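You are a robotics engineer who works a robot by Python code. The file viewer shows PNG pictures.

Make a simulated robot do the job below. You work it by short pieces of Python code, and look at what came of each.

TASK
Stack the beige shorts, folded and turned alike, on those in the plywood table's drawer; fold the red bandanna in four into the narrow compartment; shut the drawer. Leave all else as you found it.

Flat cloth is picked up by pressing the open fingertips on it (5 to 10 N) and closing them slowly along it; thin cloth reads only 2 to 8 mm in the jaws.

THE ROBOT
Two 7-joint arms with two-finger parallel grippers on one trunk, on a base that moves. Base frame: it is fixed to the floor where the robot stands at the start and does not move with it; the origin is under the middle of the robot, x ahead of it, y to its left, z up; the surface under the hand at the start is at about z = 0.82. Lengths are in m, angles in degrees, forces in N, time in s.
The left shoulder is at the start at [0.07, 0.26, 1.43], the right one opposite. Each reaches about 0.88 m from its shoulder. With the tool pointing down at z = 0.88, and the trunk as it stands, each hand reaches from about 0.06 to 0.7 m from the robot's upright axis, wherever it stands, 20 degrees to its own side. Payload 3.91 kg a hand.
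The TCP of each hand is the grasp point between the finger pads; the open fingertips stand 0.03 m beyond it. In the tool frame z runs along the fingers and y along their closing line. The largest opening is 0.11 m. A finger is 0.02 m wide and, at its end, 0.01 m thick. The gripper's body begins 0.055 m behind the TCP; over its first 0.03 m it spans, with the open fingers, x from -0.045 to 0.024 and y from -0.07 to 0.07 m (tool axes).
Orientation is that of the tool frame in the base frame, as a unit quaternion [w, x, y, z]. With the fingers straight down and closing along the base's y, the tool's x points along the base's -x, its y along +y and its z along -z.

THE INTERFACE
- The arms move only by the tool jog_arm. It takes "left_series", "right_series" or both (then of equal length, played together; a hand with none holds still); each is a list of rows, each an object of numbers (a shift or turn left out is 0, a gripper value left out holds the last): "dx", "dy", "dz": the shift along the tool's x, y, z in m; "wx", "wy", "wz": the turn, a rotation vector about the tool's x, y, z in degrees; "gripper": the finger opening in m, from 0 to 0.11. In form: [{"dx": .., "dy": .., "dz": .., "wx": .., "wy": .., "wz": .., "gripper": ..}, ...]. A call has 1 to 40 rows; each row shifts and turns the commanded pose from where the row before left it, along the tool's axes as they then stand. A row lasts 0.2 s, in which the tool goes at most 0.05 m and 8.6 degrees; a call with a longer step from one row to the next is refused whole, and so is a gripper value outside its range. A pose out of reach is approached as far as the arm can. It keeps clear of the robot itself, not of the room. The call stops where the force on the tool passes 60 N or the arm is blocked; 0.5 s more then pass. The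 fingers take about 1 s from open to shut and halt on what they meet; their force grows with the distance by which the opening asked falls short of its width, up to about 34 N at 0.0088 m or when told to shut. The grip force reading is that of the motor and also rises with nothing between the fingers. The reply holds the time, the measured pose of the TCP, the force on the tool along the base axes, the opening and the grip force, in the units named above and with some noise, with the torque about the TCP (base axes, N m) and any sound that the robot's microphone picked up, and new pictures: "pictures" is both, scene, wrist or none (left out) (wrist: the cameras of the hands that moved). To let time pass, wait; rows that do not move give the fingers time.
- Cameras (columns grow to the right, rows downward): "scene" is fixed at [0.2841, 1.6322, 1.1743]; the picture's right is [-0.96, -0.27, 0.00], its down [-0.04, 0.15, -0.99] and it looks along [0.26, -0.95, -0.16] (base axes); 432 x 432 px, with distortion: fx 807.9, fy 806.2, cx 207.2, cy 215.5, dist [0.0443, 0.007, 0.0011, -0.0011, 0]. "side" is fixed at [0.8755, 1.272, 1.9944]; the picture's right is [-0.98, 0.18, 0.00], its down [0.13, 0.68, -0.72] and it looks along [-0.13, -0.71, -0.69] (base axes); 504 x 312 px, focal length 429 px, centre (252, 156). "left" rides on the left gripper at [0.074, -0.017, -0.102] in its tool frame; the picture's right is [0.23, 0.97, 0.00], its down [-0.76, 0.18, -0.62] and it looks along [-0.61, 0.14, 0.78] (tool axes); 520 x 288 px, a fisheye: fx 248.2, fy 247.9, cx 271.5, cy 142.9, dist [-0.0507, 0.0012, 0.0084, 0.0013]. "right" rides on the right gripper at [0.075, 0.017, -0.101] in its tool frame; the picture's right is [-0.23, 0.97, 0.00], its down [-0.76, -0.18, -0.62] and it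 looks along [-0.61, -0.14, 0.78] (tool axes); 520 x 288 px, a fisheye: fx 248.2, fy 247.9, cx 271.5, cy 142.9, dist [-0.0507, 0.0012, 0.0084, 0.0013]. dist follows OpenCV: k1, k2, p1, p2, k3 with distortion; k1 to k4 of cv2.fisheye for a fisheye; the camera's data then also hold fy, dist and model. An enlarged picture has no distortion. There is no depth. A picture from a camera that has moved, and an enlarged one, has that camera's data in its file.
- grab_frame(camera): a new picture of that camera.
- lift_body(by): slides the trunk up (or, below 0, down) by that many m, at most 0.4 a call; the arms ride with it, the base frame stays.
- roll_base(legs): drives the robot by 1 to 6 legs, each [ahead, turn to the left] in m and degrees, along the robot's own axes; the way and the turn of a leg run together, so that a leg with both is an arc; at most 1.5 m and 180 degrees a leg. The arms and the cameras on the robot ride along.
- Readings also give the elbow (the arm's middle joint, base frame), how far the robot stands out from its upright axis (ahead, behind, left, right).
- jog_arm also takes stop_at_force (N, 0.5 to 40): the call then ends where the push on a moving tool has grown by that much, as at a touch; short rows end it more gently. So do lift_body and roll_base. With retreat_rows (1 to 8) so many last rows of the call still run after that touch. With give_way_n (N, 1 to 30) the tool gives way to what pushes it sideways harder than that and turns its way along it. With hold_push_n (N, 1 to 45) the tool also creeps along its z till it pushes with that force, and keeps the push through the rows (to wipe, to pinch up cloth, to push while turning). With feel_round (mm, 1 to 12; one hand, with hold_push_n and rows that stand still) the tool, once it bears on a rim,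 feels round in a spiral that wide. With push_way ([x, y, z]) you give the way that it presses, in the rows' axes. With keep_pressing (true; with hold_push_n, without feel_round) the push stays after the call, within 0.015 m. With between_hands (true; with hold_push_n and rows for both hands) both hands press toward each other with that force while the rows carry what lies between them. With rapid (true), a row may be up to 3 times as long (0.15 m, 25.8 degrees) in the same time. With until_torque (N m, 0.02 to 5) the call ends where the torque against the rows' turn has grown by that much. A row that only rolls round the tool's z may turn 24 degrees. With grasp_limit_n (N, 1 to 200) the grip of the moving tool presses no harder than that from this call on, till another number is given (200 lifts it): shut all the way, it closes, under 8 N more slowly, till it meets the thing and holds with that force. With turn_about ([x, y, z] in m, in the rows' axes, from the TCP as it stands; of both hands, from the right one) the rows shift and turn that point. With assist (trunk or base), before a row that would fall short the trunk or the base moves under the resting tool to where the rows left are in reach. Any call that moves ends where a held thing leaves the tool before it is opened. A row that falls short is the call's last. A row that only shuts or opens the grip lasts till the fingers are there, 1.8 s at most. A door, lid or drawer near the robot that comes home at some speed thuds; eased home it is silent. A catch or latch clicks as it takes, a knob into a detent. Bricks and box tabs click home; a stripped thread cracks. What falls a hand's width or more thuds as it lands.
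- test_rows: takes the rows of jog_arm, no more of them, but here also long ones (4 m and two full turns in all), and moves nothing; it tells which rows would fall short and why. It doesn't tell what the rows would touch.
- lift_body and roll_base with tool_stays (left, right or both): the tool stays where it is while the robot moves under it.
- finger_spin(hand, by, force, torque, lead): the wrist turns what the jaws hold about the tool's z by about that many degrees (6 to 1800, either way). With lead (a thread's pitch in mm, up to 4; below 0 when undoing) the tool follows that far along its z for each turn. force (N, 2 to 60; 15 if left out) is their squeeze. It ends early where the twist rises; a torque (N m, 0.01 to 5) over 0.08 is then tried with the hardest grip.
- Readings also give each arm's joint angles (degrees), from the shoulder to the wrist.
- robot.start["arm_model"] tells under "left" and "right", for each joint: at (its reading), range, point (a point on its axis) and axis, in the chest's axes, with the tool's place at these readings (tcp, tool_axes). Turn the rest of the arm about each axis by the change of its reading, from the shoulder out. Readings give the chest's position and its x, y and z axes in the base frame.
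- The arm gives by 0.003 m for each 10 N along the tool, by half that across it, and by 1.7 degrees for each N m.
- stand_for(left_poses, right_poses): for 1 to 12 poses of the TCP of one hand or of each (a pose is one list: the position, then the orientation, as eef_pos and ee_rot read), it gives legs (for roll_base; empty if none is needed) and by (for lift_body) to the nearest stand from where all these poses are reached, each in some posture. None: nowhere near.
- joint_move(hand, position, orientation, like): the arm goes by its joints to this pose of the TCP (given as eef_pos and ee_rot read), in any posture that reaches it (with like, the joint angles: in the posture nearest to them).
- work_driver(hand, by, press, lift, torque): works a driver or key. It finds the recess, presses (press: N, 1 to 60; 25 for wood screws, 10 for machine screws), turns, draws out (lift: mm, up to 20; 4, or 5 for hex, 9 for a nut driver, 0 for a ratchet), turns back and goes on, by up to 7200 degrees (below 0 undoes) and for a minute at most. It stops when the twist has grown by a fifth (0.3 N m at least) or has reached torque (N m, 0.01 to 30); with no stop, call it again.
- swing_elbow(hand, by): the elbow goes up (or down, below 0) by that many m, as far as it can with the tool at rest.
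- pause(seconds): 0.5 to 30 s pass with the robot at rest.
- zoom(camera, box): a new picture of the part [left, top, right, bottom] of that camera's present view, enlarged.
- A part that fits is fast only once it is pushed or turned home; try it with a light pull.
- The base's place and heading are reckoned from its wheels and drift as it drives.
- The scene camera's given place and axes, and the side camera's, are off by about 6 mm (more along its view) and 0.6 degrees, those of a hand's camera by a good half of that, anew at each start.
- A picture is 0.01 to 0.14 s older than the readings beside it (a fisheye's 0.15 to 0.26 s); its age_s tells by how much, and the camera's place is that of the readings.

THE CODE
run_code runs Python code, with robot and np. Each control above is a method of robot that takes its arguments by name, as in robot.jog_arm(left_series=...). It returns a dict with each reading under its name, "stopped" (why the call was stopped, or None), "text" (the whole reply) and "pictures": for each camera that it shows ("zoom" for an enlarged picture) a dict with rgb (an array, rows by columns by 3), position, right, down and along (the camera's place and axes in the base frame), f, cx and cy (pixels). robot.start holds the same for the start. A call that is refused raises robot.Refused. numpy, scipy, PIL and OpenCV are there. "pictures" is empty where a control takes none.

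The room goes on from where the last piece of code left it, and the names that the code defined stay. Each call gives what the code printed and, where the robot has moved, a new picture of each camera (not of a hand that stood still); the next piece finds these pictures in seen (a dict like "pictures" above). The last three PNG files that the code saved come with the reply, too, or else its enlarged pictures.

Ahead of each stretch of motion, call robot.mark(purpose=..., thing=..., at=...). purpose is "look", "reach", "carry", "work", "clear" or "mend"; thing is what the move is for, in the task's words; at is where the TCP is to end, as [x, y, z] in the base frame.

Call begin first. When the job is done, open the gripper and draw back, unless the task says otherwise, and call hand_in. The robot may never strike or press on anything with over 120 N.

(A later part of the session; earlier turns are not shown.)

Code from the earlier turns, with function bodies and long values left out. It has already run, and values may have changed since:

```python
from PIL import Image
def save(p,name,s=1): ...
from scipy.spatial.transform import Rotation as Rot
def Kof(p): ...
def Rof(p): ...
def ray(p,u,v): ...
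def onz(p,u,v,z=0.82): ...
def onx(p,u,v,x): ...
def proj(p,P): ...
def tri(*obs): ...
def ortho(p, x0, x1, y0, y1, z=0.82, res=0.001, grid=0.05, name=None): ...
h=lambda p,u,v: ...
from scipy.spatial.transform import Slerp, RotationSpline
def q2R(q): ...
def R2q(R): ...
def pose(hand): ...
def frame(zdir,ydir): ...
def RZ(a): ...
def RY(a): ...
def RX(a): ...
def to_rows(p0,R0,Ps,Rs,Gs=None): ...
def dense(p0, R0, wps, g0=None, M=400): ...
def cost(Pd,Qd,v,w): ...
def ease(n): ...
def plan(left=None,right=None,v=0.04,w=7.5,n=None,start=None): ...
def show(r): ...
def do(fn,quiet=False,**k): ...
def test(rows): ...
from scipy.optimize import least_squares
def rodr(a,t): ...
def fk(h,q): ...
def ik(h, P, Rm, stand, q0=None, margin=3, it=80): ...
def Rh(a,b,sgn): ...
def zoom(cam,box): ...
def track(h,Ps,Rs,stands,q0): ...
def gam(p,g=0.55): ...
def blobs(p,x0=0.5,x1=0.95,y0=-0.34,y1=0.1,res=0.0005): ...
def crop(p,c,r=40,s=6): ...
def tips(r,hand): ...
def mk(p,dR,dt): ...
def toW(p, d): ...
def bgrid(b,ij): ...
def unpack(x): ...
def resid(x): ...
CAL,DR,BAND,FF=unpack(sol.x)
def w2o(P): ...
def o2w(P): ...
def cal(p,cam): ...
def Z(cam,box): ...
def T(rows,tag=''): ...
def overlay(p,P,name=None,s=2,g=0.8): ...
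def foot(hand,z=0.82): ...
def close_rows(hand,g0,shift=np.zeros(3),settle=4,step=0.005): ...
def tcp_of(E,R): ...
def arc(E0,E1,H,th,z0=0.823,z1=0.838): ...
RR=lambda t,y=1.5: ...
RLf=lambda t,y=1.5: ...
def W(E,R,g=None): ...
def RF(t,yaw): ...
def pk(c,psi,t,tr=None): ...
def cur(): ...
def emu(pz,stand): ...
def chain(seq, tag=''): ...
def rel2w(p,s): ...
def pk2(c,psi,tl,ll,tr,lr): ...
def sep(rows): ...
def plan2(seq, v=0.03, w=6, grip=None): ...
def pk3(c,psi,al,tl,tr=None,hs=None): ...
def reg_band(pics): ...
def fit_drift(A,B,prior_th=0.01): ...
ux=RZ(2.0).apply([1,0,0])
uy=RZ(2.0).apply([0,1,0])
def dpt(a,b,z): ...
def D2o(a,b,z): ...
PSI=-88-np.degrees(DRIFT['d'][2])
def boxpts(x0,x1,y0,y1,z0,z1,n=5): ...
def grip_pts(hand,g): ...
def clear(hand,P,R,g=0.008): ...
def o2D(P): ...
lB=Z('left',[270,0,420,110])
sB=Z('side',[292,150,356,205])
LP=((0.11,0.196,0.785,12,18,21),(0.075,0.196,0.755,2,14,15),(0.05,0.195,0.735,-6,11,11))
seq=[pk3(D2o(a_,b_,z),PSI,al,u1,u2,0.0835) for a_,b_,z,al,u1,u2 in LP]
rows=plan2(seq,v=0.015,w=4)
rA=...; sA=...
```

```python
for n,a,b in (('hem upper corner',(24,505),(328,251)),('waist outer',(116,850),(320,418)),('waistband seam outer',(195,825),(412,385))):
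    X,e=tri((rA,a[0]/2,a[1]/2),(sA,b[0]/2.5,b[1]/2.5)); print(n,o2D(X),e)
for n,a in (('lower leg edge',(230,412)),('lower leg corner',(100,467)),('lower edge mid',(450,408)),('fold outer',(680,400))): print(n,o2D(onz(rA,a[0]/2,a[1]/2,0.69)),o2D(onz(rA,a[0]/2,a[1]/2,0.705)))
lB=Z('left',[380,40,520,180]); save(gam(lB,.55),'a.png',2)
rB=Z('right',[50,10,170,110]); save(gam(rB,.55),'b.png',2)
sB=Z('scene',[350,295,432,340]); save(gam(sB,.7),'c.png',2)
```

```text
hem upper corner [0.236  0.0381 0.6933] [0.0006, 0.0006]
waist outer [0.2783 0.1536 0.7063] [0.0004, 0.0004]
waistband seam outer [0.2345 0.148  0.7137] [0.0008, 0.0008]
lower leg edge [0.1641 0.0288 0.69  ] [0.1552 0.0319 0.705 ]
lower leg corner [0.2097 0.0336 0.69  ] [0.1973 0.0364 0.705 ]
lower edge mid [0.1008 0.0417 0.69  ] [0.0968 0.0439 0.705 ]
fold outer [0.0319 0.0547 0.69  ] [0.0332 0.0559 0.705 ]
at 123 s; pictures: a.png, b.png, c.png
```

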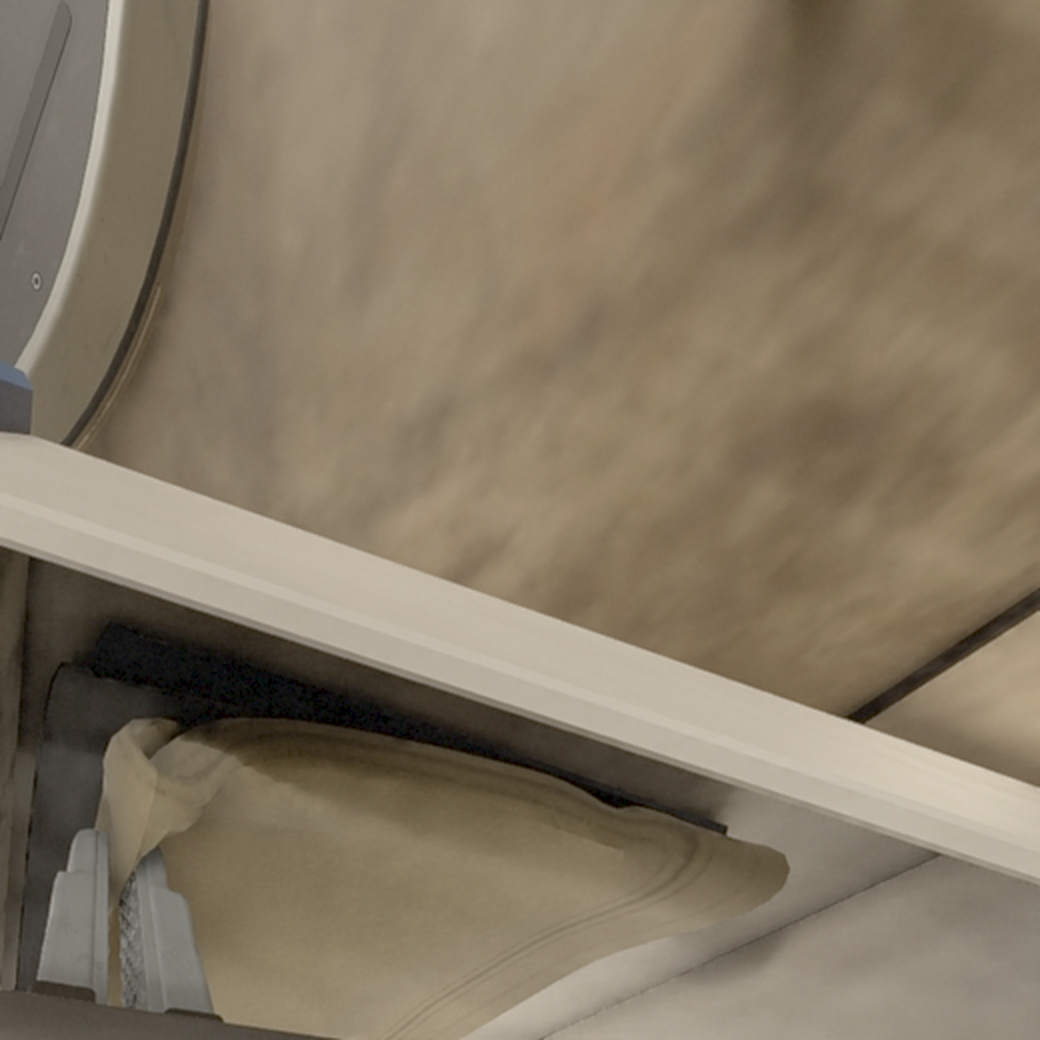

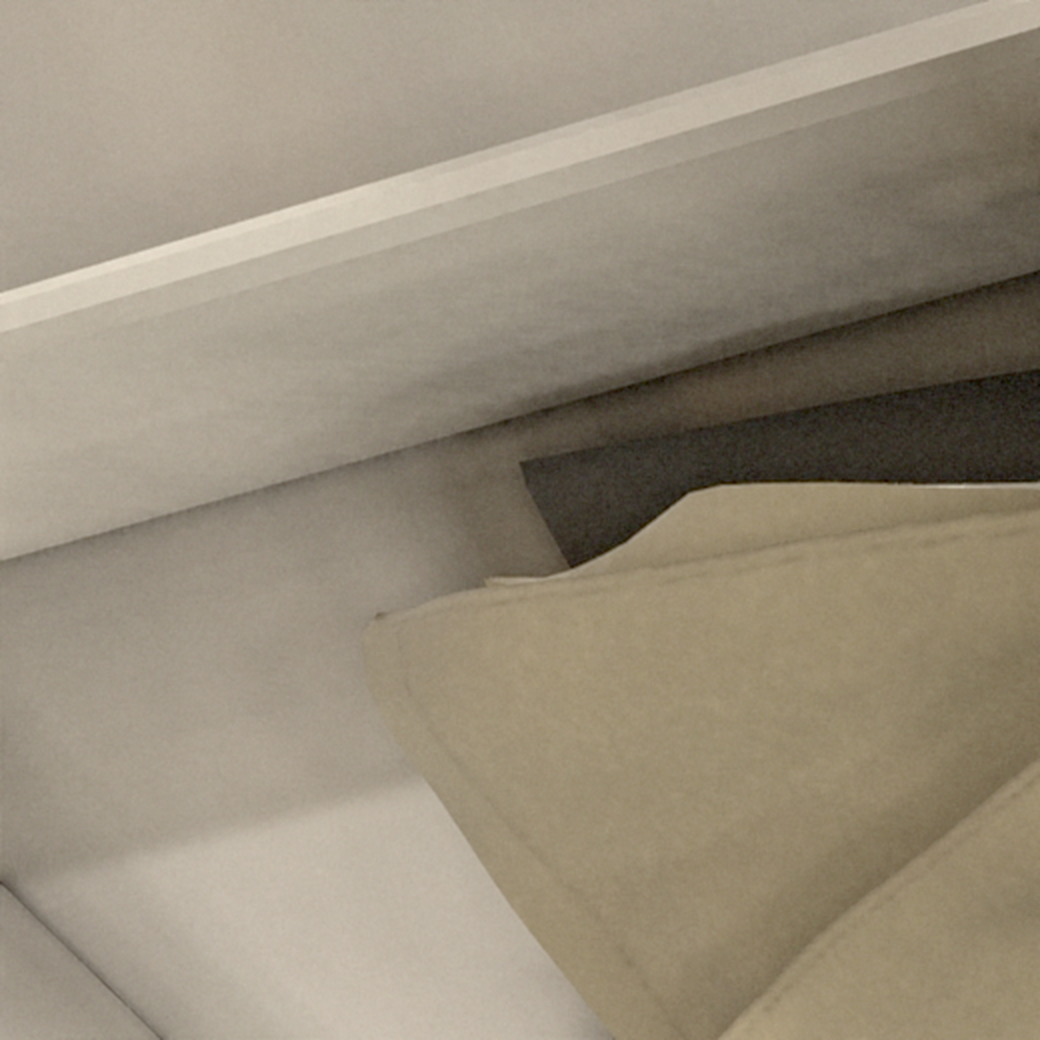

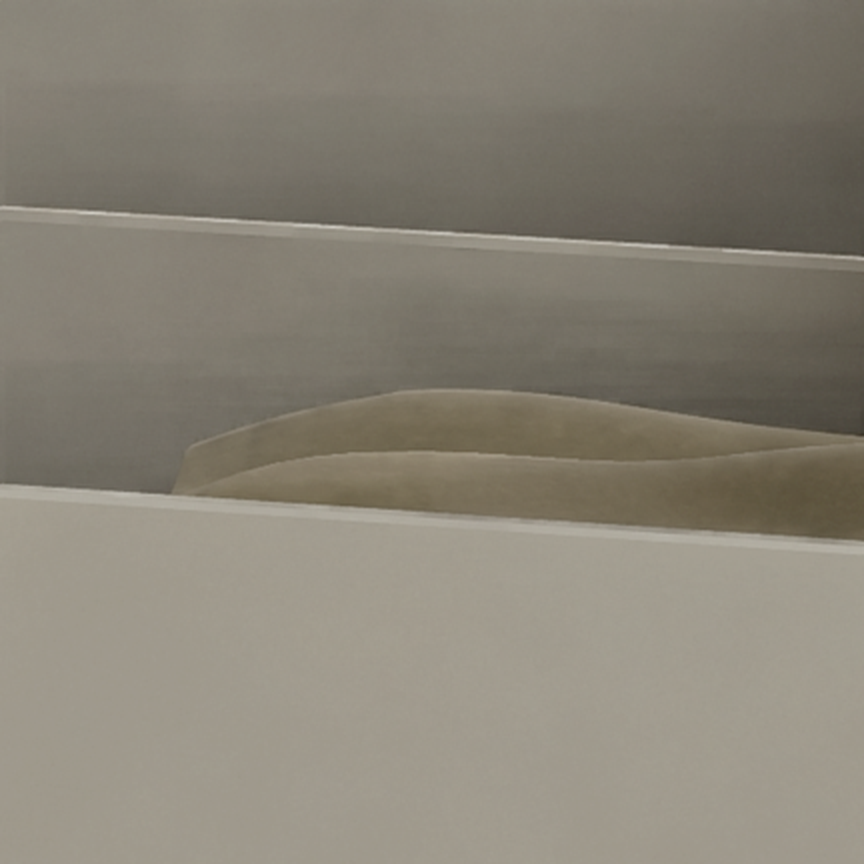

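```python
LP=((0.051,0.194,0.731,-7,11,11),(0.05,0.194,0.738,-7,10,10),(0.04,0.194,0.757,-5,9,9),(0.03,0.194,0.785,0,6,6),(0.04,0.194,0.85,8,0,0))
gs=[0.022,0.032,0.034,0.034,0.04]
seq=[pk3(D2o(a_,b_,z),PSI,al,u1,u2,0.0835) for a_,b_,z,al,u1,u2 in LP]
cl=[(clear('left',*s[0],g),clear('right',*s[1],g)) for s,g in zip(seq,gs)]; print(cl)
rows=plan2(seq,v=0.015,w=4,grip=gs)
for k_ in rows: rows[k_]=[{'gripper':0.022}]+[{**x,'gripper':max(x['gripper'],0.022)} for x in rows[k_]]
if T(rows) and min(min(c)[0] for c in cl)>0.004:
    robot.mark(purpose='clear',thing='beige shorts',at=list(seq[-1][0][0]))
    r=do('jog_arm',**rows)
    rA=Z('right',[80,0,400,170]); lA=Z('left',[150,0,460,170]); save(gam(rA,.6),'a.png',2); save(gam(lA,.6),'b.png',2)
    sA=Z('side',[285,130,395,215]); save(gam(sA,.7),'c.png',2.5)
```

```text
[((0.018, 'panel'), (0.014, 'panel')), ((0.018, 'front'), (0.018, 'front')), ((0.006, 'front'), (0.006, 'front')), ((0.0, 'front'), (0.0, 'front')), ((0.047, 'panel'), (0.047, 'panel'))]
 12 every row is in reach
at 123 s; pictures: scene, side
```

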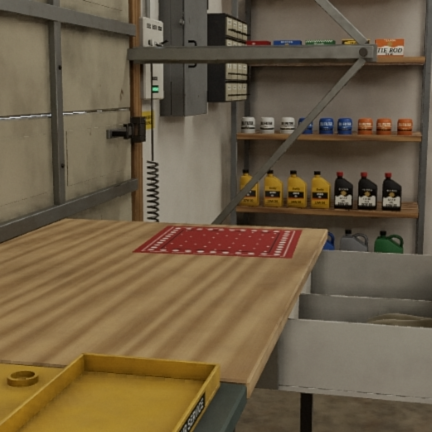

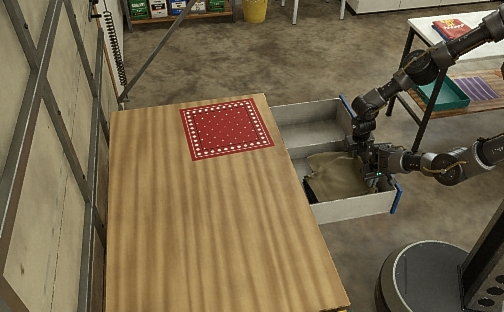

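```python
LP=((0.051,0.194,0.731,-7,11,11),(0.05,0.194,0.738,-7,10,10),(0.043,0.194,0.757,-5,9,9),(0.042,0.194,0.785,0,6,6),(0.05,0.194,0.85,8,0,0))
gs=[0.022,0.03,0.03,0.03,0.034]
seq=[pk3(D2o(a_,b_,z),PSI,al,u1,u2,0.0835) for a_,b_,z,al,u1,u2 in LP]
cl=[(clear('left',*s[0],g),clear('right',*s[1],g)) for s,g in zip(seq,gs)]; print(cl)
rows=plan2(seq,v=0.015,w=4,grip=gs)
for k_ in rows: rows[k_]=[{'gripper':0.022}]+[{**x,'gripper':max(x['gripper'],0.022)} for x in rows[k_]]
if T(rows) and min(min(c)[0] for c in cl)>0.006:
    robot.mark(purpose='clear',thing='beige shorts',at=list(seq[-1][0][0]))
    r=do('jog_arm',**rows)
    rA=Z('right',[80,0,400,170]); lA=Z('left',[150,0,460,170]); save(gam(rA,.6),'a.png',2); save(gam(lA,.6),'b.png',2)
    sA=Z('side',[285,130,395,215]); save(gam(sA,.7),'c.png',2.5)
```

```text
[((0.018, 'panel'), (0.014, 'panel')), ((0.019, 'front'), (0.019, 'front')), ((0.011, 'front'), (0.011, 'front')), ((0.014, 'front'), (0.014, 'front')), ((0.052, 'panel'), (0.052, 'panel'))]
 11 every row is in reach
t 127.6 stopped None | base [-0.1809, 0.4729, -25.2] chest z 1.4275
  left [0.1839, 0.2323, 0.8797] [0.048, 0.695, 0.716, 0.048] F [0.2, 0.0, -0.7] gap 0.0328 gf 0.1 elb [0.147, 0.495, 1.132] q [33.2, -11.7, -52.1, 57.7, -69.7, -77.7, 57.0]
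  right [0.1887, 0.0653, 0.8795] [-0.05, 0.714, -0.697, 0.046] F [0.2, -0.1, 0.6] gap 0.0326 gf 0.1 elb [-0.024, -0.058, 1.246] q [59.0, 28.5, -96.2, 80.1, -55.5, -25.3, 17.9]
  > left joints allow a turn about the tool's z of: [290.0, -10.0]
  > right joints allow a turn about the tool's z of: [340.0, -210.0]
at 128 s; pictures: scene, right, left, side, a.png, b.png, c.png
```

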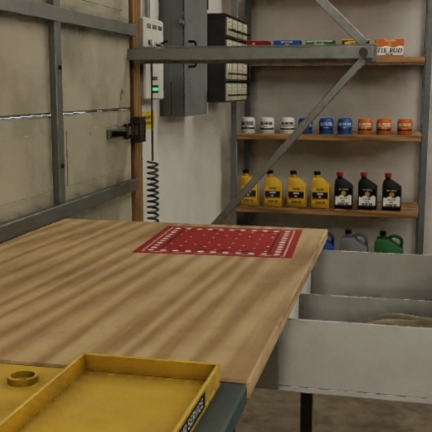

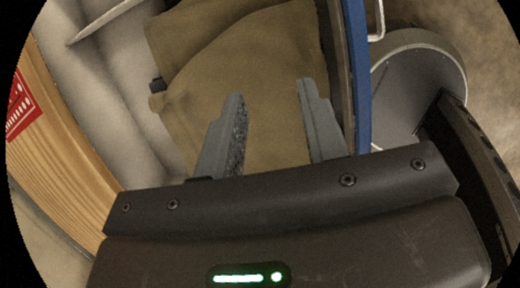

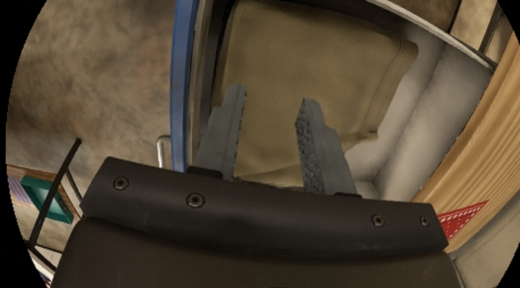

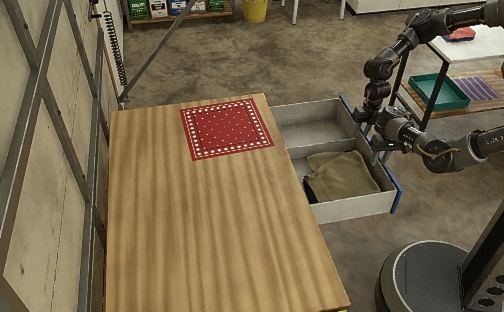

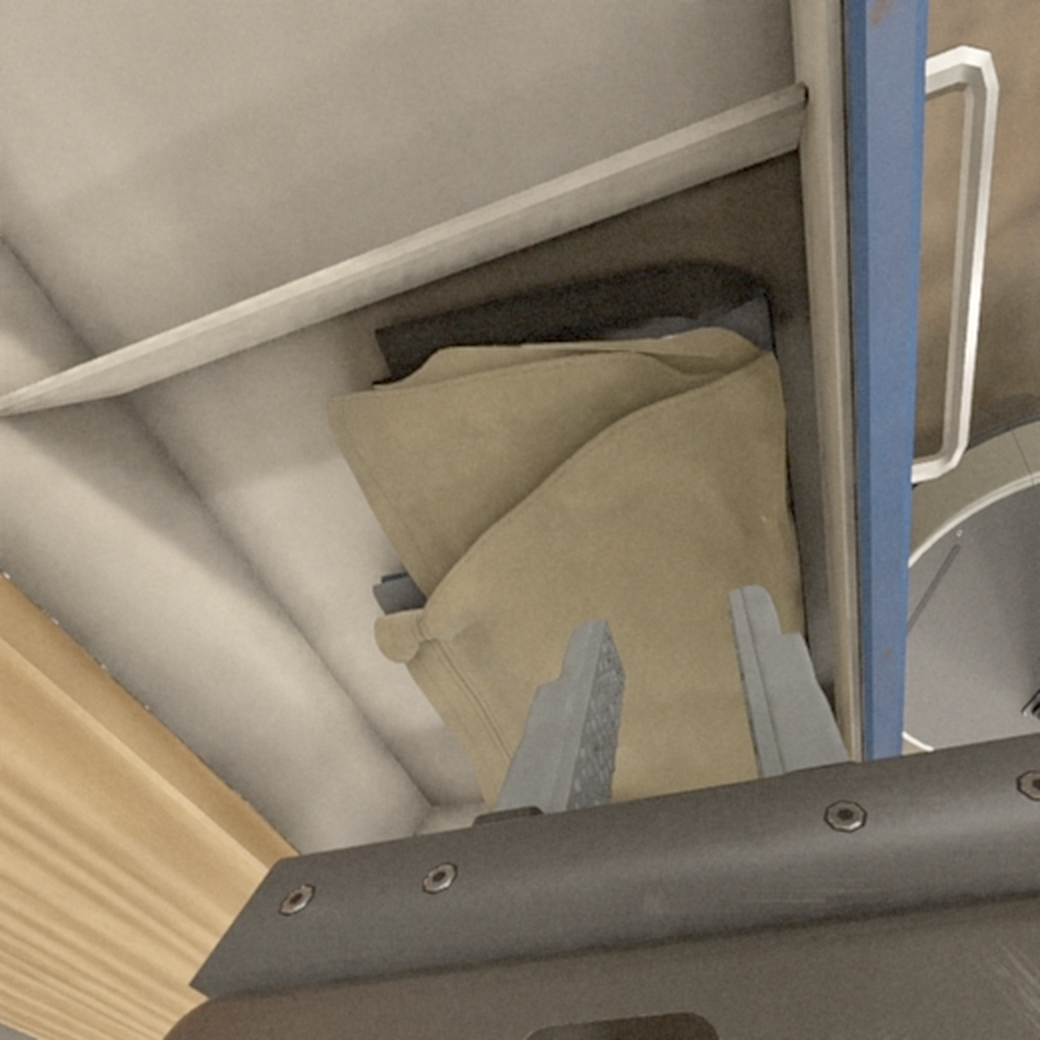

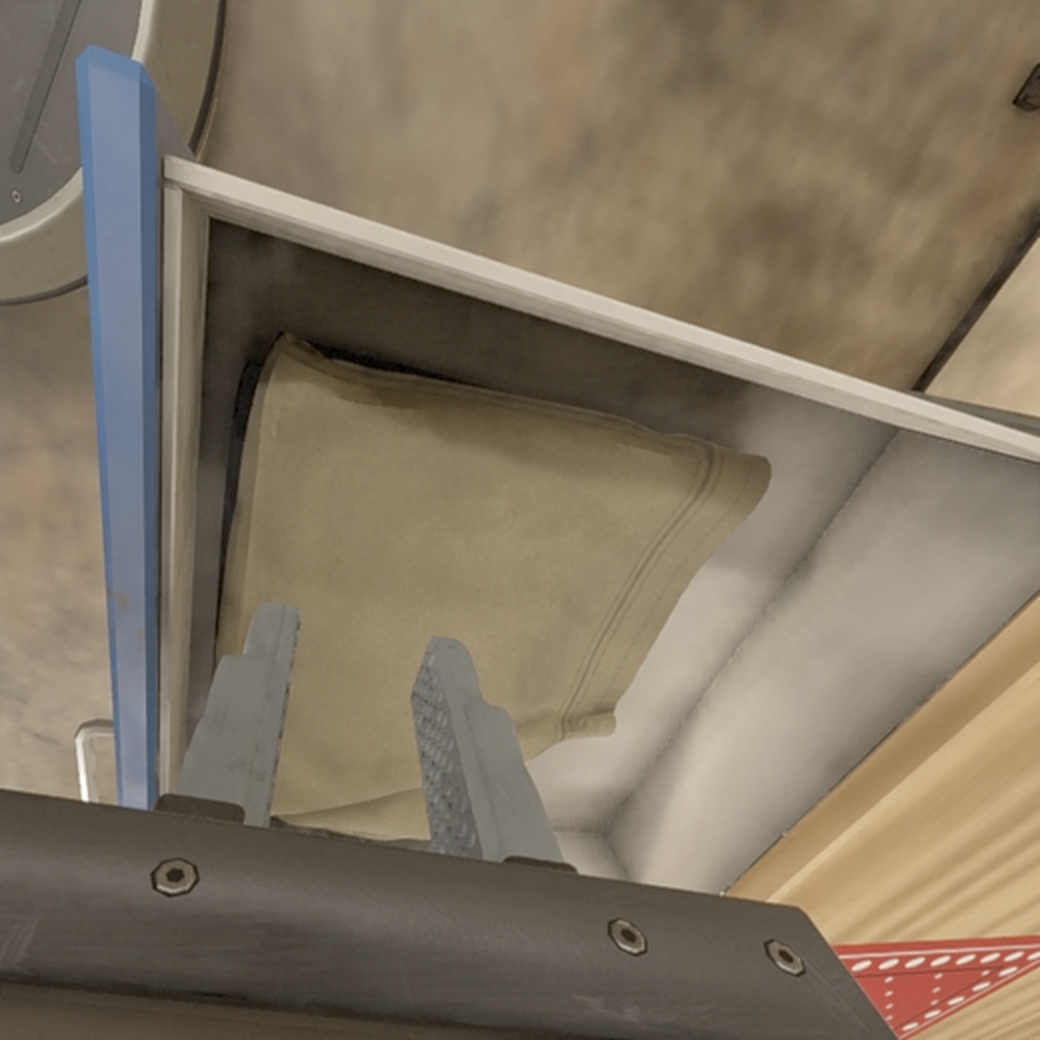

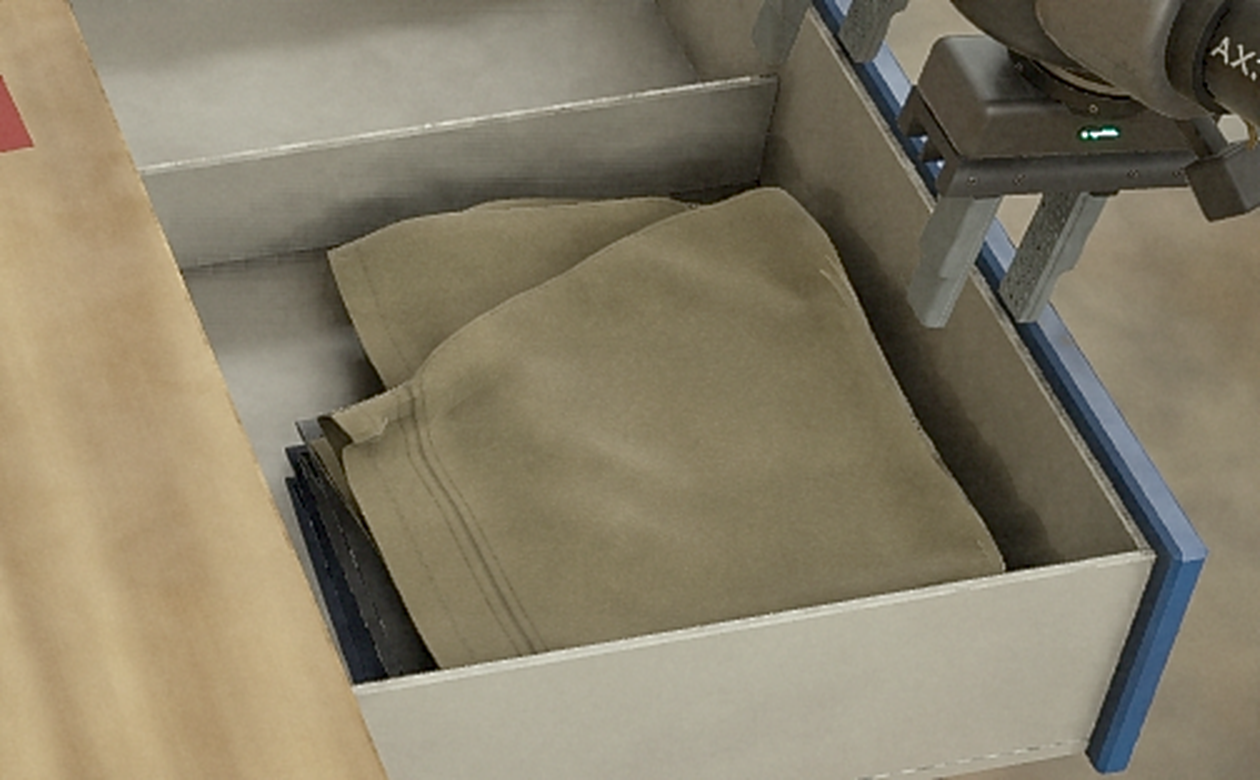

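```python
lB=Z('left',[330,20,450,150]); sB=Z('side',[298,160,350,206])
save(gam(lB,.55),'a.png',2); save(gam(sB,.55),'b.png',2.5)
ims=[]
for z in (0.70,0.715,0.73):
    a=ortho(gam(lA,.6),0.33,0.47,0.06,0.31,z=z,res=0.0005,grid=0); b=ortho(gam(sA,.7),0.33,0.47,0.06,0.31,z=z,res=0.0005,grid=0); c=ortho(gam(rA,.6),0.33,0.47,0.06,0.31,z=z,res=0.0005,grid=0)
    ims.append(np.hstack([a,b,np.dstack([a[...,0],b[...,0],b[...,0]])]))
Image.fromarray(np.vstack(ims)).save('c.png')
```

```text
at 128 s; pictures: a.png, b.png, c.png
```

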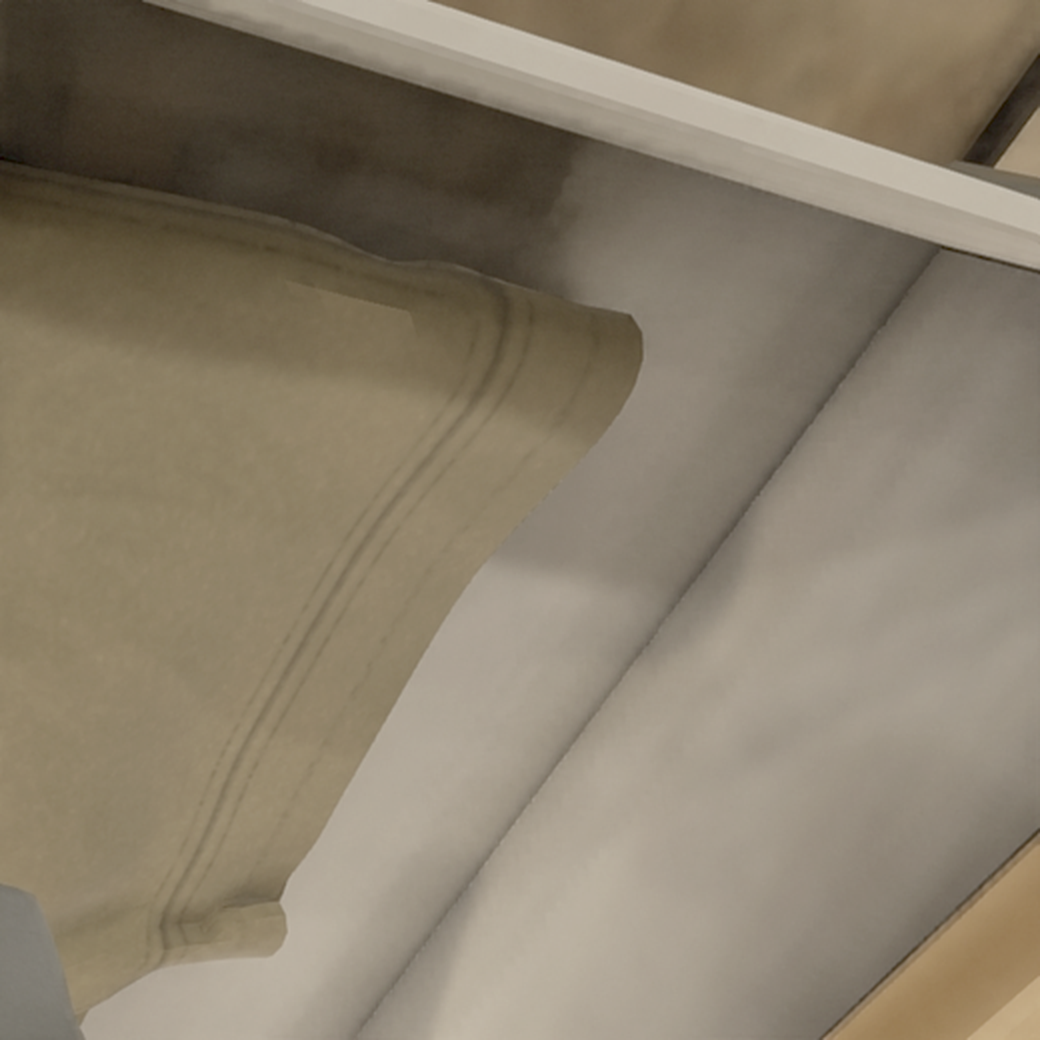

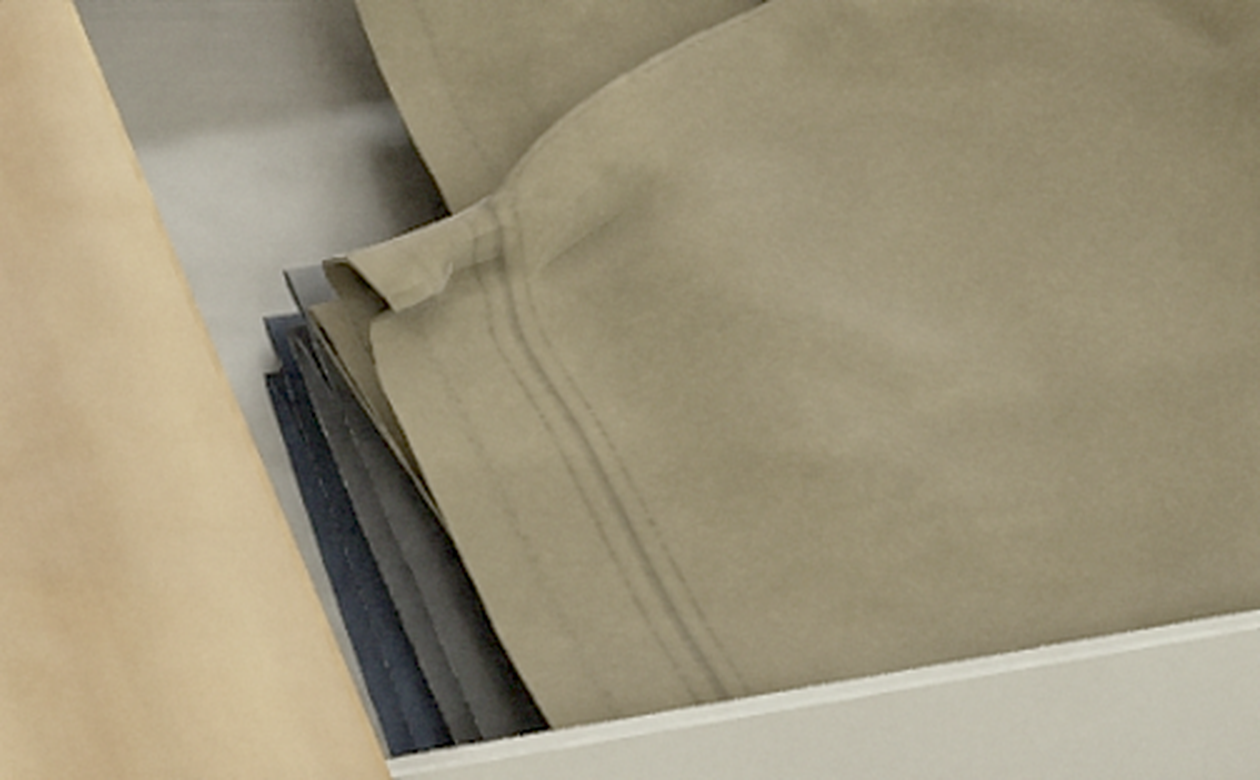

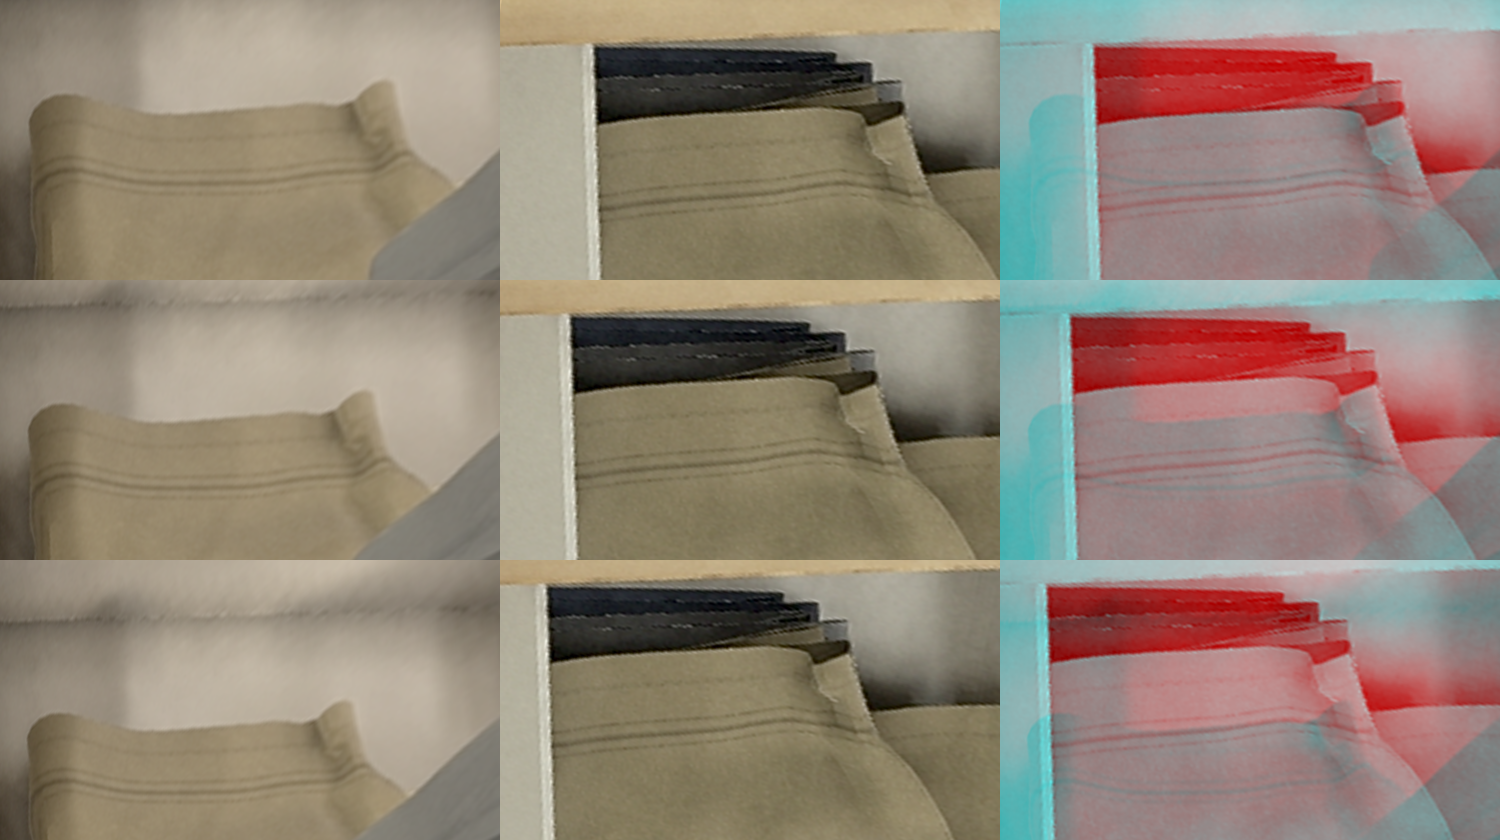

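```python
BC=np.array([BAND[0],BAND[1],0.82]); BY=np.degrees(BAND[2])
def hp(c,psi,al,hs,tl=0,tr=0):
    # hands along psi (left to right), forward lean al, in-plane leans tl,tr (positive: fingers point towards the right end)
    return pk3(c,psi,al,tl,tr,hs)
def fw(psi): return RZ(psi+90).apply([1,0,0])
def Zv(c,z): return np.array([c[0],c[1],z])
def emuseq(seq,S): return [(emu(s[0],S),emu(s[1],S)) for s in seq]
def band_seqs(S,ps1,cf,lean=0):
    ps0=BY-90; f=fw(ps1); H1=0.152
    A=[hp(Zv(BC,0.90),ps0,8,H1),hp(Zv(BC,0.85),ps0,0,H1),hp(Zv(BC,0.82),ps0,0,H1),hp(Zv(BC,0.90),ps0,8,H1),hp(Zv(BC,1.0),ps0,22,H1),
       hp(Zv((BC+cf+f*0.19)/2,1.0),(ps0+ps1)/2,28,H1),hp(Zv(cf+f*0.19,0.985),ps1,30,H1),hp(Zv(cf+f*0.16,0.955),ps1,30,H1),hp(Zv(cf+f*0.07,0.885),ps1,26,H1),hp(Zv(cf,0.832),ps1,22,H1)]
    c2=cf+f*0.065; ps2=ps1+90; H2=0.066
    B=[hp(Zv(cf-f*0.01,0.88),ps1,15,H1),hp(Zv((c2+cf)/2,0.885),(ps1+ps2)/2,5,0.11,lean/2,-lean/2),hp(Zv(c2,0.86),ps2,0,H2,lean,-lean),hp(Zv(c2,0.82),ps2,0,H2,lean,-lean),hp(Zv(c2,0.9),ps2,5,H2,lean,-lean),hp(Zv(c2,1.0),(ps2-88)/2,20,H2,lean,-lean),hp(Zv(c2+[0,-0.05,0],1.0),-88,28,H2,lean,-lean)]
    return A,B
for S,ps1,cf,lean in (((0.08,-0.09,0,1.31),-130,(0.645,-0.01,0),8),((0.08,-0.09,0,1.28),-130,(0.645,-0.01,0),8),((0.08,-0.09,0,1.31),-130,(0.645,-0.01,0),0),((0.08,-0.06,-5,1.30),-135,(0.65,0.0,0),8)):
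    A,B=band_seqs(S,ps1,np.array(cf,float),lean)
    rows=plan2(emuseq(A,S),v=0.049,w=8.5); 
    if len(rows['left_series'])<=40: T(rows,'A '+str((S,ps1,lean)))
    seq=emuseq(A+B,S); rows={hd+'_series':to_rows(*pose(hd),[s[i][0] for s in seq],[s[i][1] for s in seq]) for i,hd in enumerate(('left','right'))}; T(rows,'AB')
```

```text
A ((0.08, -0.09, 0, 1.31), -130, 8) 24 every row is in reach
AB 17 right hand would fall short: row 13, 14, 15 (row 13: joint 3 at its end (1 is at the shoulder); short by 0.025 m and 12.0 degrees; another posture of the arm reaches the last pose)
A ((0.08, -0.09, 0, 1.28), -130, 8) 24 every row is in reach
AB 17 right hand would fall short: row 13, 14, 15 (row 13: joint 3 at its end (1 is at the shoulder); short by 0.02 m and 10.0 degrees; another posture of the arm reaches the last pose)
A ((0.08, -0.09, 0, 1.31), -130, 0) 24 every row is in reach
AB 17 left hand would fall short: row 13, 14, 15 (row 13: the arm would meet the other arm; short by 0.008 m and 4.0 degrees; another posture of the arm reaches the last pose)
right hand would fall short: row 13, 14, 15 (row 13: joint 2, 3 at its end (1 is at the shoulder); short by 0.02 m and 11.0 degrees; another posture of the arm reaches the last pose)
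A ((0.08, -0.06, -5, 1.3), -135, 8) 25 every row is in reach
AB 17 right hand would fall short: row 13, 14, 15 (row 13: joint 3 at its end (1 is at the shoulder); short by 0.029 m and 15.0 degrees; another posture of the arm reaches the last pose)
at 128 s; pictures: scene, side
```

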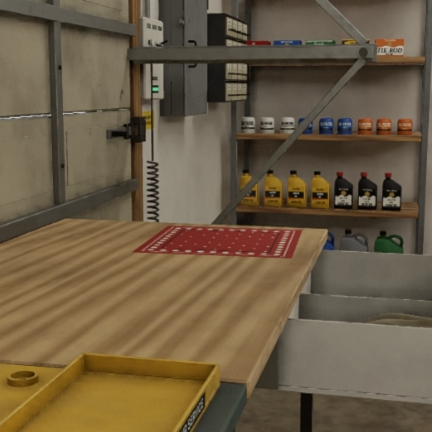

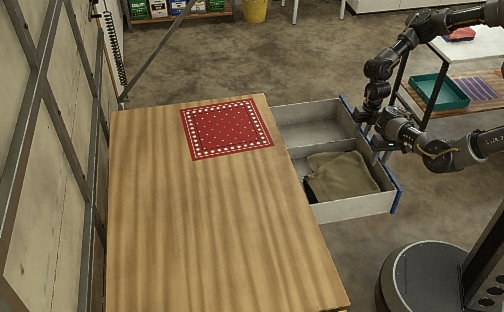

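```python
def band_seqs(ps1,c2,tl,tr):
    ps0=BY-90; f=fw(ps1); H1=0.152; c2=np.array(c2,float); cf=c2-f*0.065
    A=[hp(Zv(BC,0.90),ps0,8,H1),hp(Zv(BC,0.85),ps0,0,H1),hp(Zv(BC,0.82),ps0,0,H1),hp(Zv(BC,0.90),ps0,8,H1),hp(Zv(BC,1.0),ps0,22,H1),
       hp(Zv((BC+cf+f*0.19)/2,1.0),(ps0+ps1)/2,28,H1),hp(Zv(cf+f*0.19,0.985),ps1,30,H1),hp(Zv(cf+f*0.16,0.955),ps1,30,H1),hp(Zv(cf+f*0.07,0.885),ps1,26,H1),hp(Zv(cf,0.832),ps1,22,H1)]
    ps2=ps1+(90 if ps1<-90 else -90); H2=0.066
    B=[hp(Zv(cf-f*0.01,0.87),ps1,15,H1),hp(Zv((c2+cf)/2,0.875),(ps1+ps2)/2,8,0.11,tl/2,tr/2),hp(Zv(c2,0.86),ps2,0,H2,tl,tr),hp(Zv(c2,0.82),ps2,0,H2,tl,tr),hp(Zv(c2,0.9),ps2,8,H2,tl,tr),hp(Zv(c2,0.99),(ps2-88)/2,22,H2,tl,tr),hp(Zv([c2[0],-0.155],0.99),-88,30,H2,tl,tr)]
    return A,B
def Tq(seq):
    rows={hd+'_series':to_rows(*pose(hd),[s[i][0] for s in seq],[s[i][1] for s in seq]) for i,hd in enumerate(('left','right'))}
    t=robot.test_rows(**rows)['text']; import re
    return 'OK' if 'every row' in t else ' | '.join(l.split(';')[0].replace(' hand would fall short','')[:110] for l in t.split('\n'))
for S,ps1,c2,tl,tr in (((0.09,-0.03,0,1.30),-130,(0.695,-0.09,0),12,0),((0.09,-0.03,0,1.26),-130,(0.695,-0.09,0),12,0),((0.09,-0.06,0,1.28),-135,(0.695,-0.10,0),12,-4),((0.09,-0.03,0,1.30),-140,(0.695,-0.10,0),10,-6),
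                       ((0.09,-0.15,0,1.30),-45,(0.70,-0.10,0),0,-12),((0.09,-0.15,0,1.27),-40,(0.70,-0.10,0),4,-10),((0.09,-0.18,0,1.30),-35,(0.70,-0.10,0),6,-8),((0.09,-0.13,0,1.30),-40,(0.70,-0.07,0),4,-10)):
    A,B=band_seqs(ps1,c2,tl,tr); print(S,ps1,c2,tl,tr,Tq(emuseq(A+B,S)))
```

```text
(0.09, -0.03, 0, 1.3) -130 (0.695, -0.09, 0) 12 0 left: row 7 (row 7: joint 3 at its end (1 is at the shoulder)
(0.09, -0.03, 0, 1.26) -130 (0.695, -0.09, 0) 12 0 OK
(0.09, -0.06, 0, 1.28) -135 (0.695, -0.1, 0) 12 -4 left: row 7 (row 7: joint 3 at its end (1 is at the shoulder)
(0.09, -0.03, 0, 1.3) -140 (0.695, -0.1, 0) 10 -6 left: row 7, 8 (row 7: joint 3 at its end (1 is at the shoulder)
(0.09, -0.15, 0, 1.3) -45 (0.7, -0.1, 0) 0 -12 right: row 7 (row 7: joint 3 at its end (1 is at the shoulder)
(0.09, -0.15, 0, 1.27) -40 (0.7, -0.1, 0) 4 -10 right: row 7 (row 7: joint 3 at its end (1 is at the shoulder)
(0.09, -0.18, 0, 1.3) -35 (0.7, -0.1, 0) 6 -8 right: row 7, 8, 9 (row 7: joint 3 at its end (1 is at the shoulder)
(0.09, -0.13, 0, 1.3) -40 (0.7, -0.07, 0) 4 -10 right: row 7, 8 (row 7: joint 3 at its end (1 is at the shoulder)
at 128 s; pictures: scene, side
```

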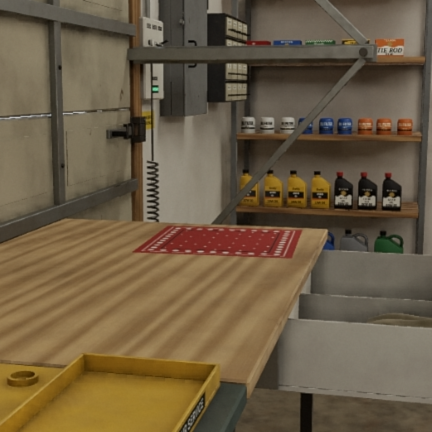

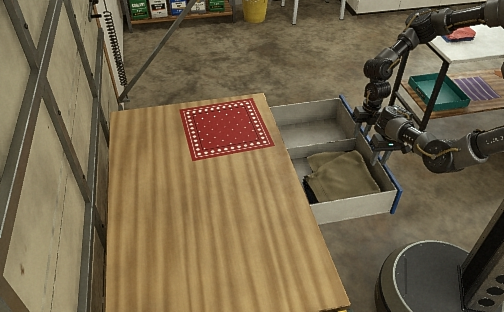

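```python
SA=(0.088,-0.03,0,1.26); A,B=band_seqs(-130,(0.695,-0.09,0),12,0)
for SB in ((-0.2,-0.03,-8,1.26),(-0.2,-0.03,0,1.26),(-0.16,-0.03,-10,1.30)):
    C=[hp(dpt(a_,-0.112,z),-88,al,0.066,12,0) for a_,z,al in ((0.31,0.98,30),(0.30,0.88,22),(0.29,0.825,20),(0.25,0.79,18),(0.17,0.73,12),(0.10,0.68,6))]
    print(SB,Tq(emuseq(A+B,SA)+emuseq(C,SB)))
print([(clear('left',*s[0]),clear('right',*s[1])) for s in C])
print(T(plan2(emuseq(A,SA),v=0.049,w=8.5)))
pre=emuseq([hp(Zv(BC,0.885),BY-90,10,0.152)],SA)[0]
print(pre[0][0],pre[1][0])
rows=plan(left=[pre[0]+(0.04,)],right=[pre[1]+(0.04,)],v=0.04)
T(rows)
```

```text
(-0.2, -0.03, -8, 1.26) OK
(-0.2, -0.03, 0, 1.26) OK
(-0.16, -0.03, -10, 1.3) OK
[((0.159, 'table'), (0.161, 'table')), ((0.072, 'table'), (0.074, 'table')), ((0.045, 'table'), (0.044, 'rightwall')), ((0.065, 'divider'), (0.028, 'rightwall')), ((0.035, 'divider'), (0.019, 'rightwall')), ((0.016, 'front'), (0.005, 'rightwall'))]
 24 every row is in reach
True
[0.4039 0.2616 1.082 ] [ 0.2992 -0.0238  1.082 ]
 9 left hand would fall short: row 3, 4, 5, 6, 7, 8, 9 (row 3: the arm would meet the robot's body; short by 0.032 m and 2.0 degrees; another posture of the arm reaches the last pose)
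at 128 s; pictures: scene, side
```

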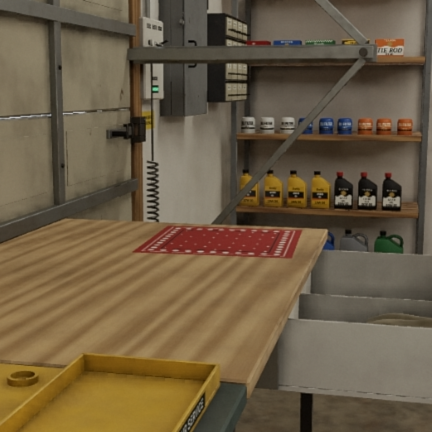

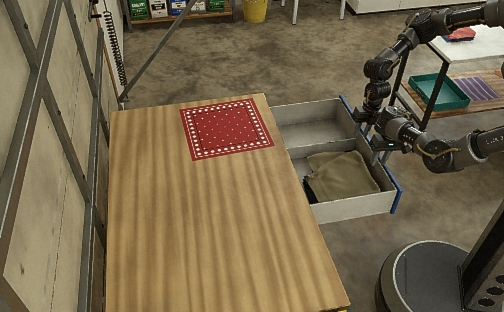

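```python
pl,Rl=pose('left'); pr,Rr=pose('right'); opts=[]
for al,z,viaz,viat in ((10,0.885,0.25,15),(10,0.885,0.5,25),(20,0.885,0.3,15),(8,0.90,None,0),(25,0.89,0.5,5),(10,0.885,0.1,0)):
    pre=emuseq([hp(Zv(BC,z),BY-90,al,0.152)],SA)[0]; seq=[pre]
    if viaz is not None:
        via=[]
        for (P,R),(p0,R0) in zip(pre,((pl,Rl),(pr,Rr))):
            Q=(P+p0)/2; Q[2]=p0[2]+(P[2]-p0[2])*viaz; Rm=Slerp([0,1],Rot.concatenate([R0,R]))(0.5)
            via.append((Q,Rot.from_rotvec(RZ(-25).apply([0,-1,0])*np.radians(viat))*Rm))
        seq=[tuple(via),pre]
    rows=plan2(seq,v=0.04,w=7,grip=[0.04]*len(seq)); ok=T(rows,str((al,z,viaz,viat)))
    full=plan2(seq+emuseq(A[1:],SA),v=0.04,w=7); ok2=T(full,'   full') if len(full['left_series'])<=40 else None
    opts.append((ok,ok2,rows))
```

```text
(10, 0.885, 0.25, 15) 10 every row is in reach
   full 29 every row is in reach
(10, 0.885, 0.5, 25) 10 every row is in reach
   full 29 every row is in reach
(20, 0.885, 0.3, 15) 10 every row is in reach
   full 30 every row is in reach
(8, 0.9, None, 0) 10 left hand would fall short: row 3, 4, 5, 6, 7, 8, 9, 10 (row 3: the arm would meet the robot's body; short by 0.032 m and 2.0 degrees; another posture of the arm reaches the last pose)
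   full 29 every row is in reach
(25, 0.89, 0.5, 5) 9 every row is in reach
   full 31 every row is in reach
(10, 0.885, 0.1, 0) 10 every row is in reach
   full 29 every row is in reach
at 128 s; pictures: scene, side
```

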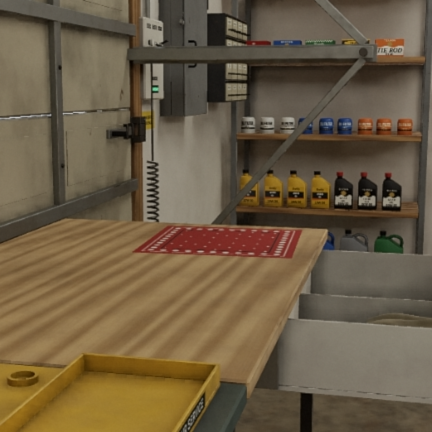

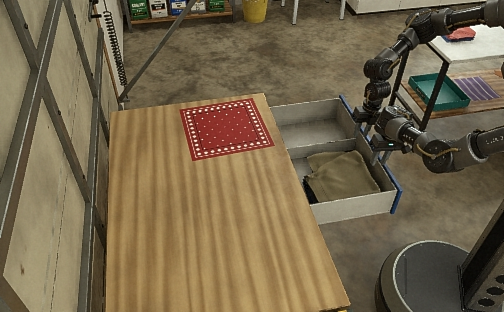

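```python
def simlegs(s,legs):
    x,y,th=s[0],s[1],np.radians(s[2]); tr=[]
    for d,a in legs:
        for k_ in range(40):
            th+=np.radians(a)/80; x+=d/40*np.cos(th); y+=d/40*np.sin(th); th+=np.radians(a)/80; tr.append((x,y,np.degrees(th)))
    return np.array(tr)
def colclear(tr):
    col=np.array([[a,b,0] for a in np.linspace(-0.21,-0.045,6) for b in np.linspace(-0.115,0.115,8)]); m=9
    for x,y,th in tr:
        Q=o2D(RZ(th).apply(col)+[x,y,0])[:,:2]
        for lo,hi in (((-0.03,-0.235),(0.4,0.378)),((-0.07,0.0),(0,0.14))):
            m=min(m,np.linalg.norm(np.maximum(0,np.maximum(np.array(lo)-Q,Q-np.array(hi))),axis=1).min())
    return m
def mklegs(v): return [[0.04,-50.0],[v[0],0],[0.12,75.2],[v[1],0]]
s_=least_squares(lambda v: simlegs(cur(),mklegs(v))[-1,:2]-[0.086,-0.03],[0.4,0.05]); legs=[[round(float(a),3),b] for a,b in mklegs(s_.x)]
tr=simlegs(cur(),legs); print(legs,tr[-1],'column clearance',colclear(tr))
if colclear(tr)>0.03:
    robot.mark(purpose='reach',thing='red bandanna',at=[0.712,0.028,0.85])
    r=do('jog_arm',**opts[0][2])
    r=do('roll_base',legs=legs)
    if r['stopped'] is None:
        r=do('lift_body',by=-0.167)
        za_=Z('right',[150,0,390,170]); zb_=Z('left',[150,0,390,170]); save(za_,'a.png',1.5); save(zb_,'b.png',1.5)
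```

```text
[[0.04, -50.0], [0.419, 0], [0.12, 75.2], [0.047, 0]] [ 0.0863 -0.03    0.    ] column clearance 0.0288711752026852
at 128 s; pictures: none, as the robot has not moved
```

```python
def mklegs(v): return [[0.04,-54.0],[v[0],0],[0.07,79.2],[v[1],0]]
s_=least_squares(lambda v: simlegs(cur(),mklegs(v))[-1,:2]-[0.084,-0.03],[0.4,0.05]); legs=[[round(float(a),3),b] for a,b in mklegs(s_.x)]
tr=simlegs(cur(),legs); print(legs,tr[-1],'column clearance',colclear(tr))
if colclear(tr)>0.03:
    robot.mark(purpose='reach',thing='red bandanna',at=[0.712,0.028,0.85])
    r=do('jog_arm',**opts[0][2])
    r=do('roll_base',legs=legs)
    if r['stopped'] is None:
        r=do('lift_body',by=-0.167)
        za_=Z('right',[150,0,390,170]); zb_=Z('left',[150,0,390,170]); save(za_,'a.png',1.5); save(zb_,'b.png',1.5)
```

```text
[[0.04, -54.0], [0.439, 0], [0.07, 79.2], [0.109, 0]] [ 0.0837 -0.0299  0.    ] column clearance 0.03353256343749468
t 130.3 stopped None | base [-0.1809, 0.4729, -25.2] chest z 1.4273
  left [0.4028, 0.2617, 1.0834] [0.072, 0.817, 0.57, 0.051] F [0.0, -0.2, -0.9] gap 0.0408 gf 0.1 elb [0.326, 0.508, 1.36] q [79.5, 2.7, -85.8, 60.8, -83.2, -19.9, 61.2]
  right [0.2995, -0.0231, 1.0825] [0.05, -0.573, 0.815, -0.073] F [0.2, 0.1, 0.0] gap 0.0406 gf 0.1 elb [0.033, -0.067, 1.383] q [83.0, 25.9, -93.7, 69.9, -73.6, -9.9, 37.7]
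  > left joints allow a turn about the tool's z of: [260.0, -110.0]
  > right joints allow a turn about the tool's z of: [140.0, -230.0]
t 140.4 stopped None | base [0.1187, -0.0305, 2.0] chest z 1.4273
  left [0.739, 0.0469, 1.0799] [0.055, 0.66, 0.747, 0.064] F [1.1, -0.3, -0.9] gap 0.0408 gf 0.0 elb [0.553, 0.231, 1.36] q [79.4, 2.7, -85.7, 60.5, -83.1, -19.9, 60.9]
  right [0.7768, -0.2535, 1.0791] [-0.064, 0.749, -0.657, 0.056] F [0.5, -0.5, 0.1] gap 0.0406 gf 0.1 elb [0.555, -0.414, 1.382] q [82.9, 25.9, -93.5, 69.9, -73.7, -9.9, 37.6]
t 143.2 stopped None | base [0.1177, -0.0346, 2.0] chest z 1.2605
  left [0.7338, 0.0467, 0.917] [0.058, 0.66, 0.746, 0.067] F [-0.1, 0.0, -0.5] gap 0.0408 gf 0.0 elb [0.553, 0.23, 1.193] q [79.4, 2.6, -85.6, 60.4, -83.2, -20.1, 60.9]
  right [0.7713, -0.2537, 0.9164] [-0.066, 0.748, -0.657, 0.058] F [0.1, 0.0, 0.1] gap 0.0406 gf 0.1 elb [0.554, -0.414, 1.216] q [83.1, 25.9, -93.7, 70.0, -73.6, -9.8, 37.7]
at 143 s; pictures: scene, right, left, side, a.png, b.png
```

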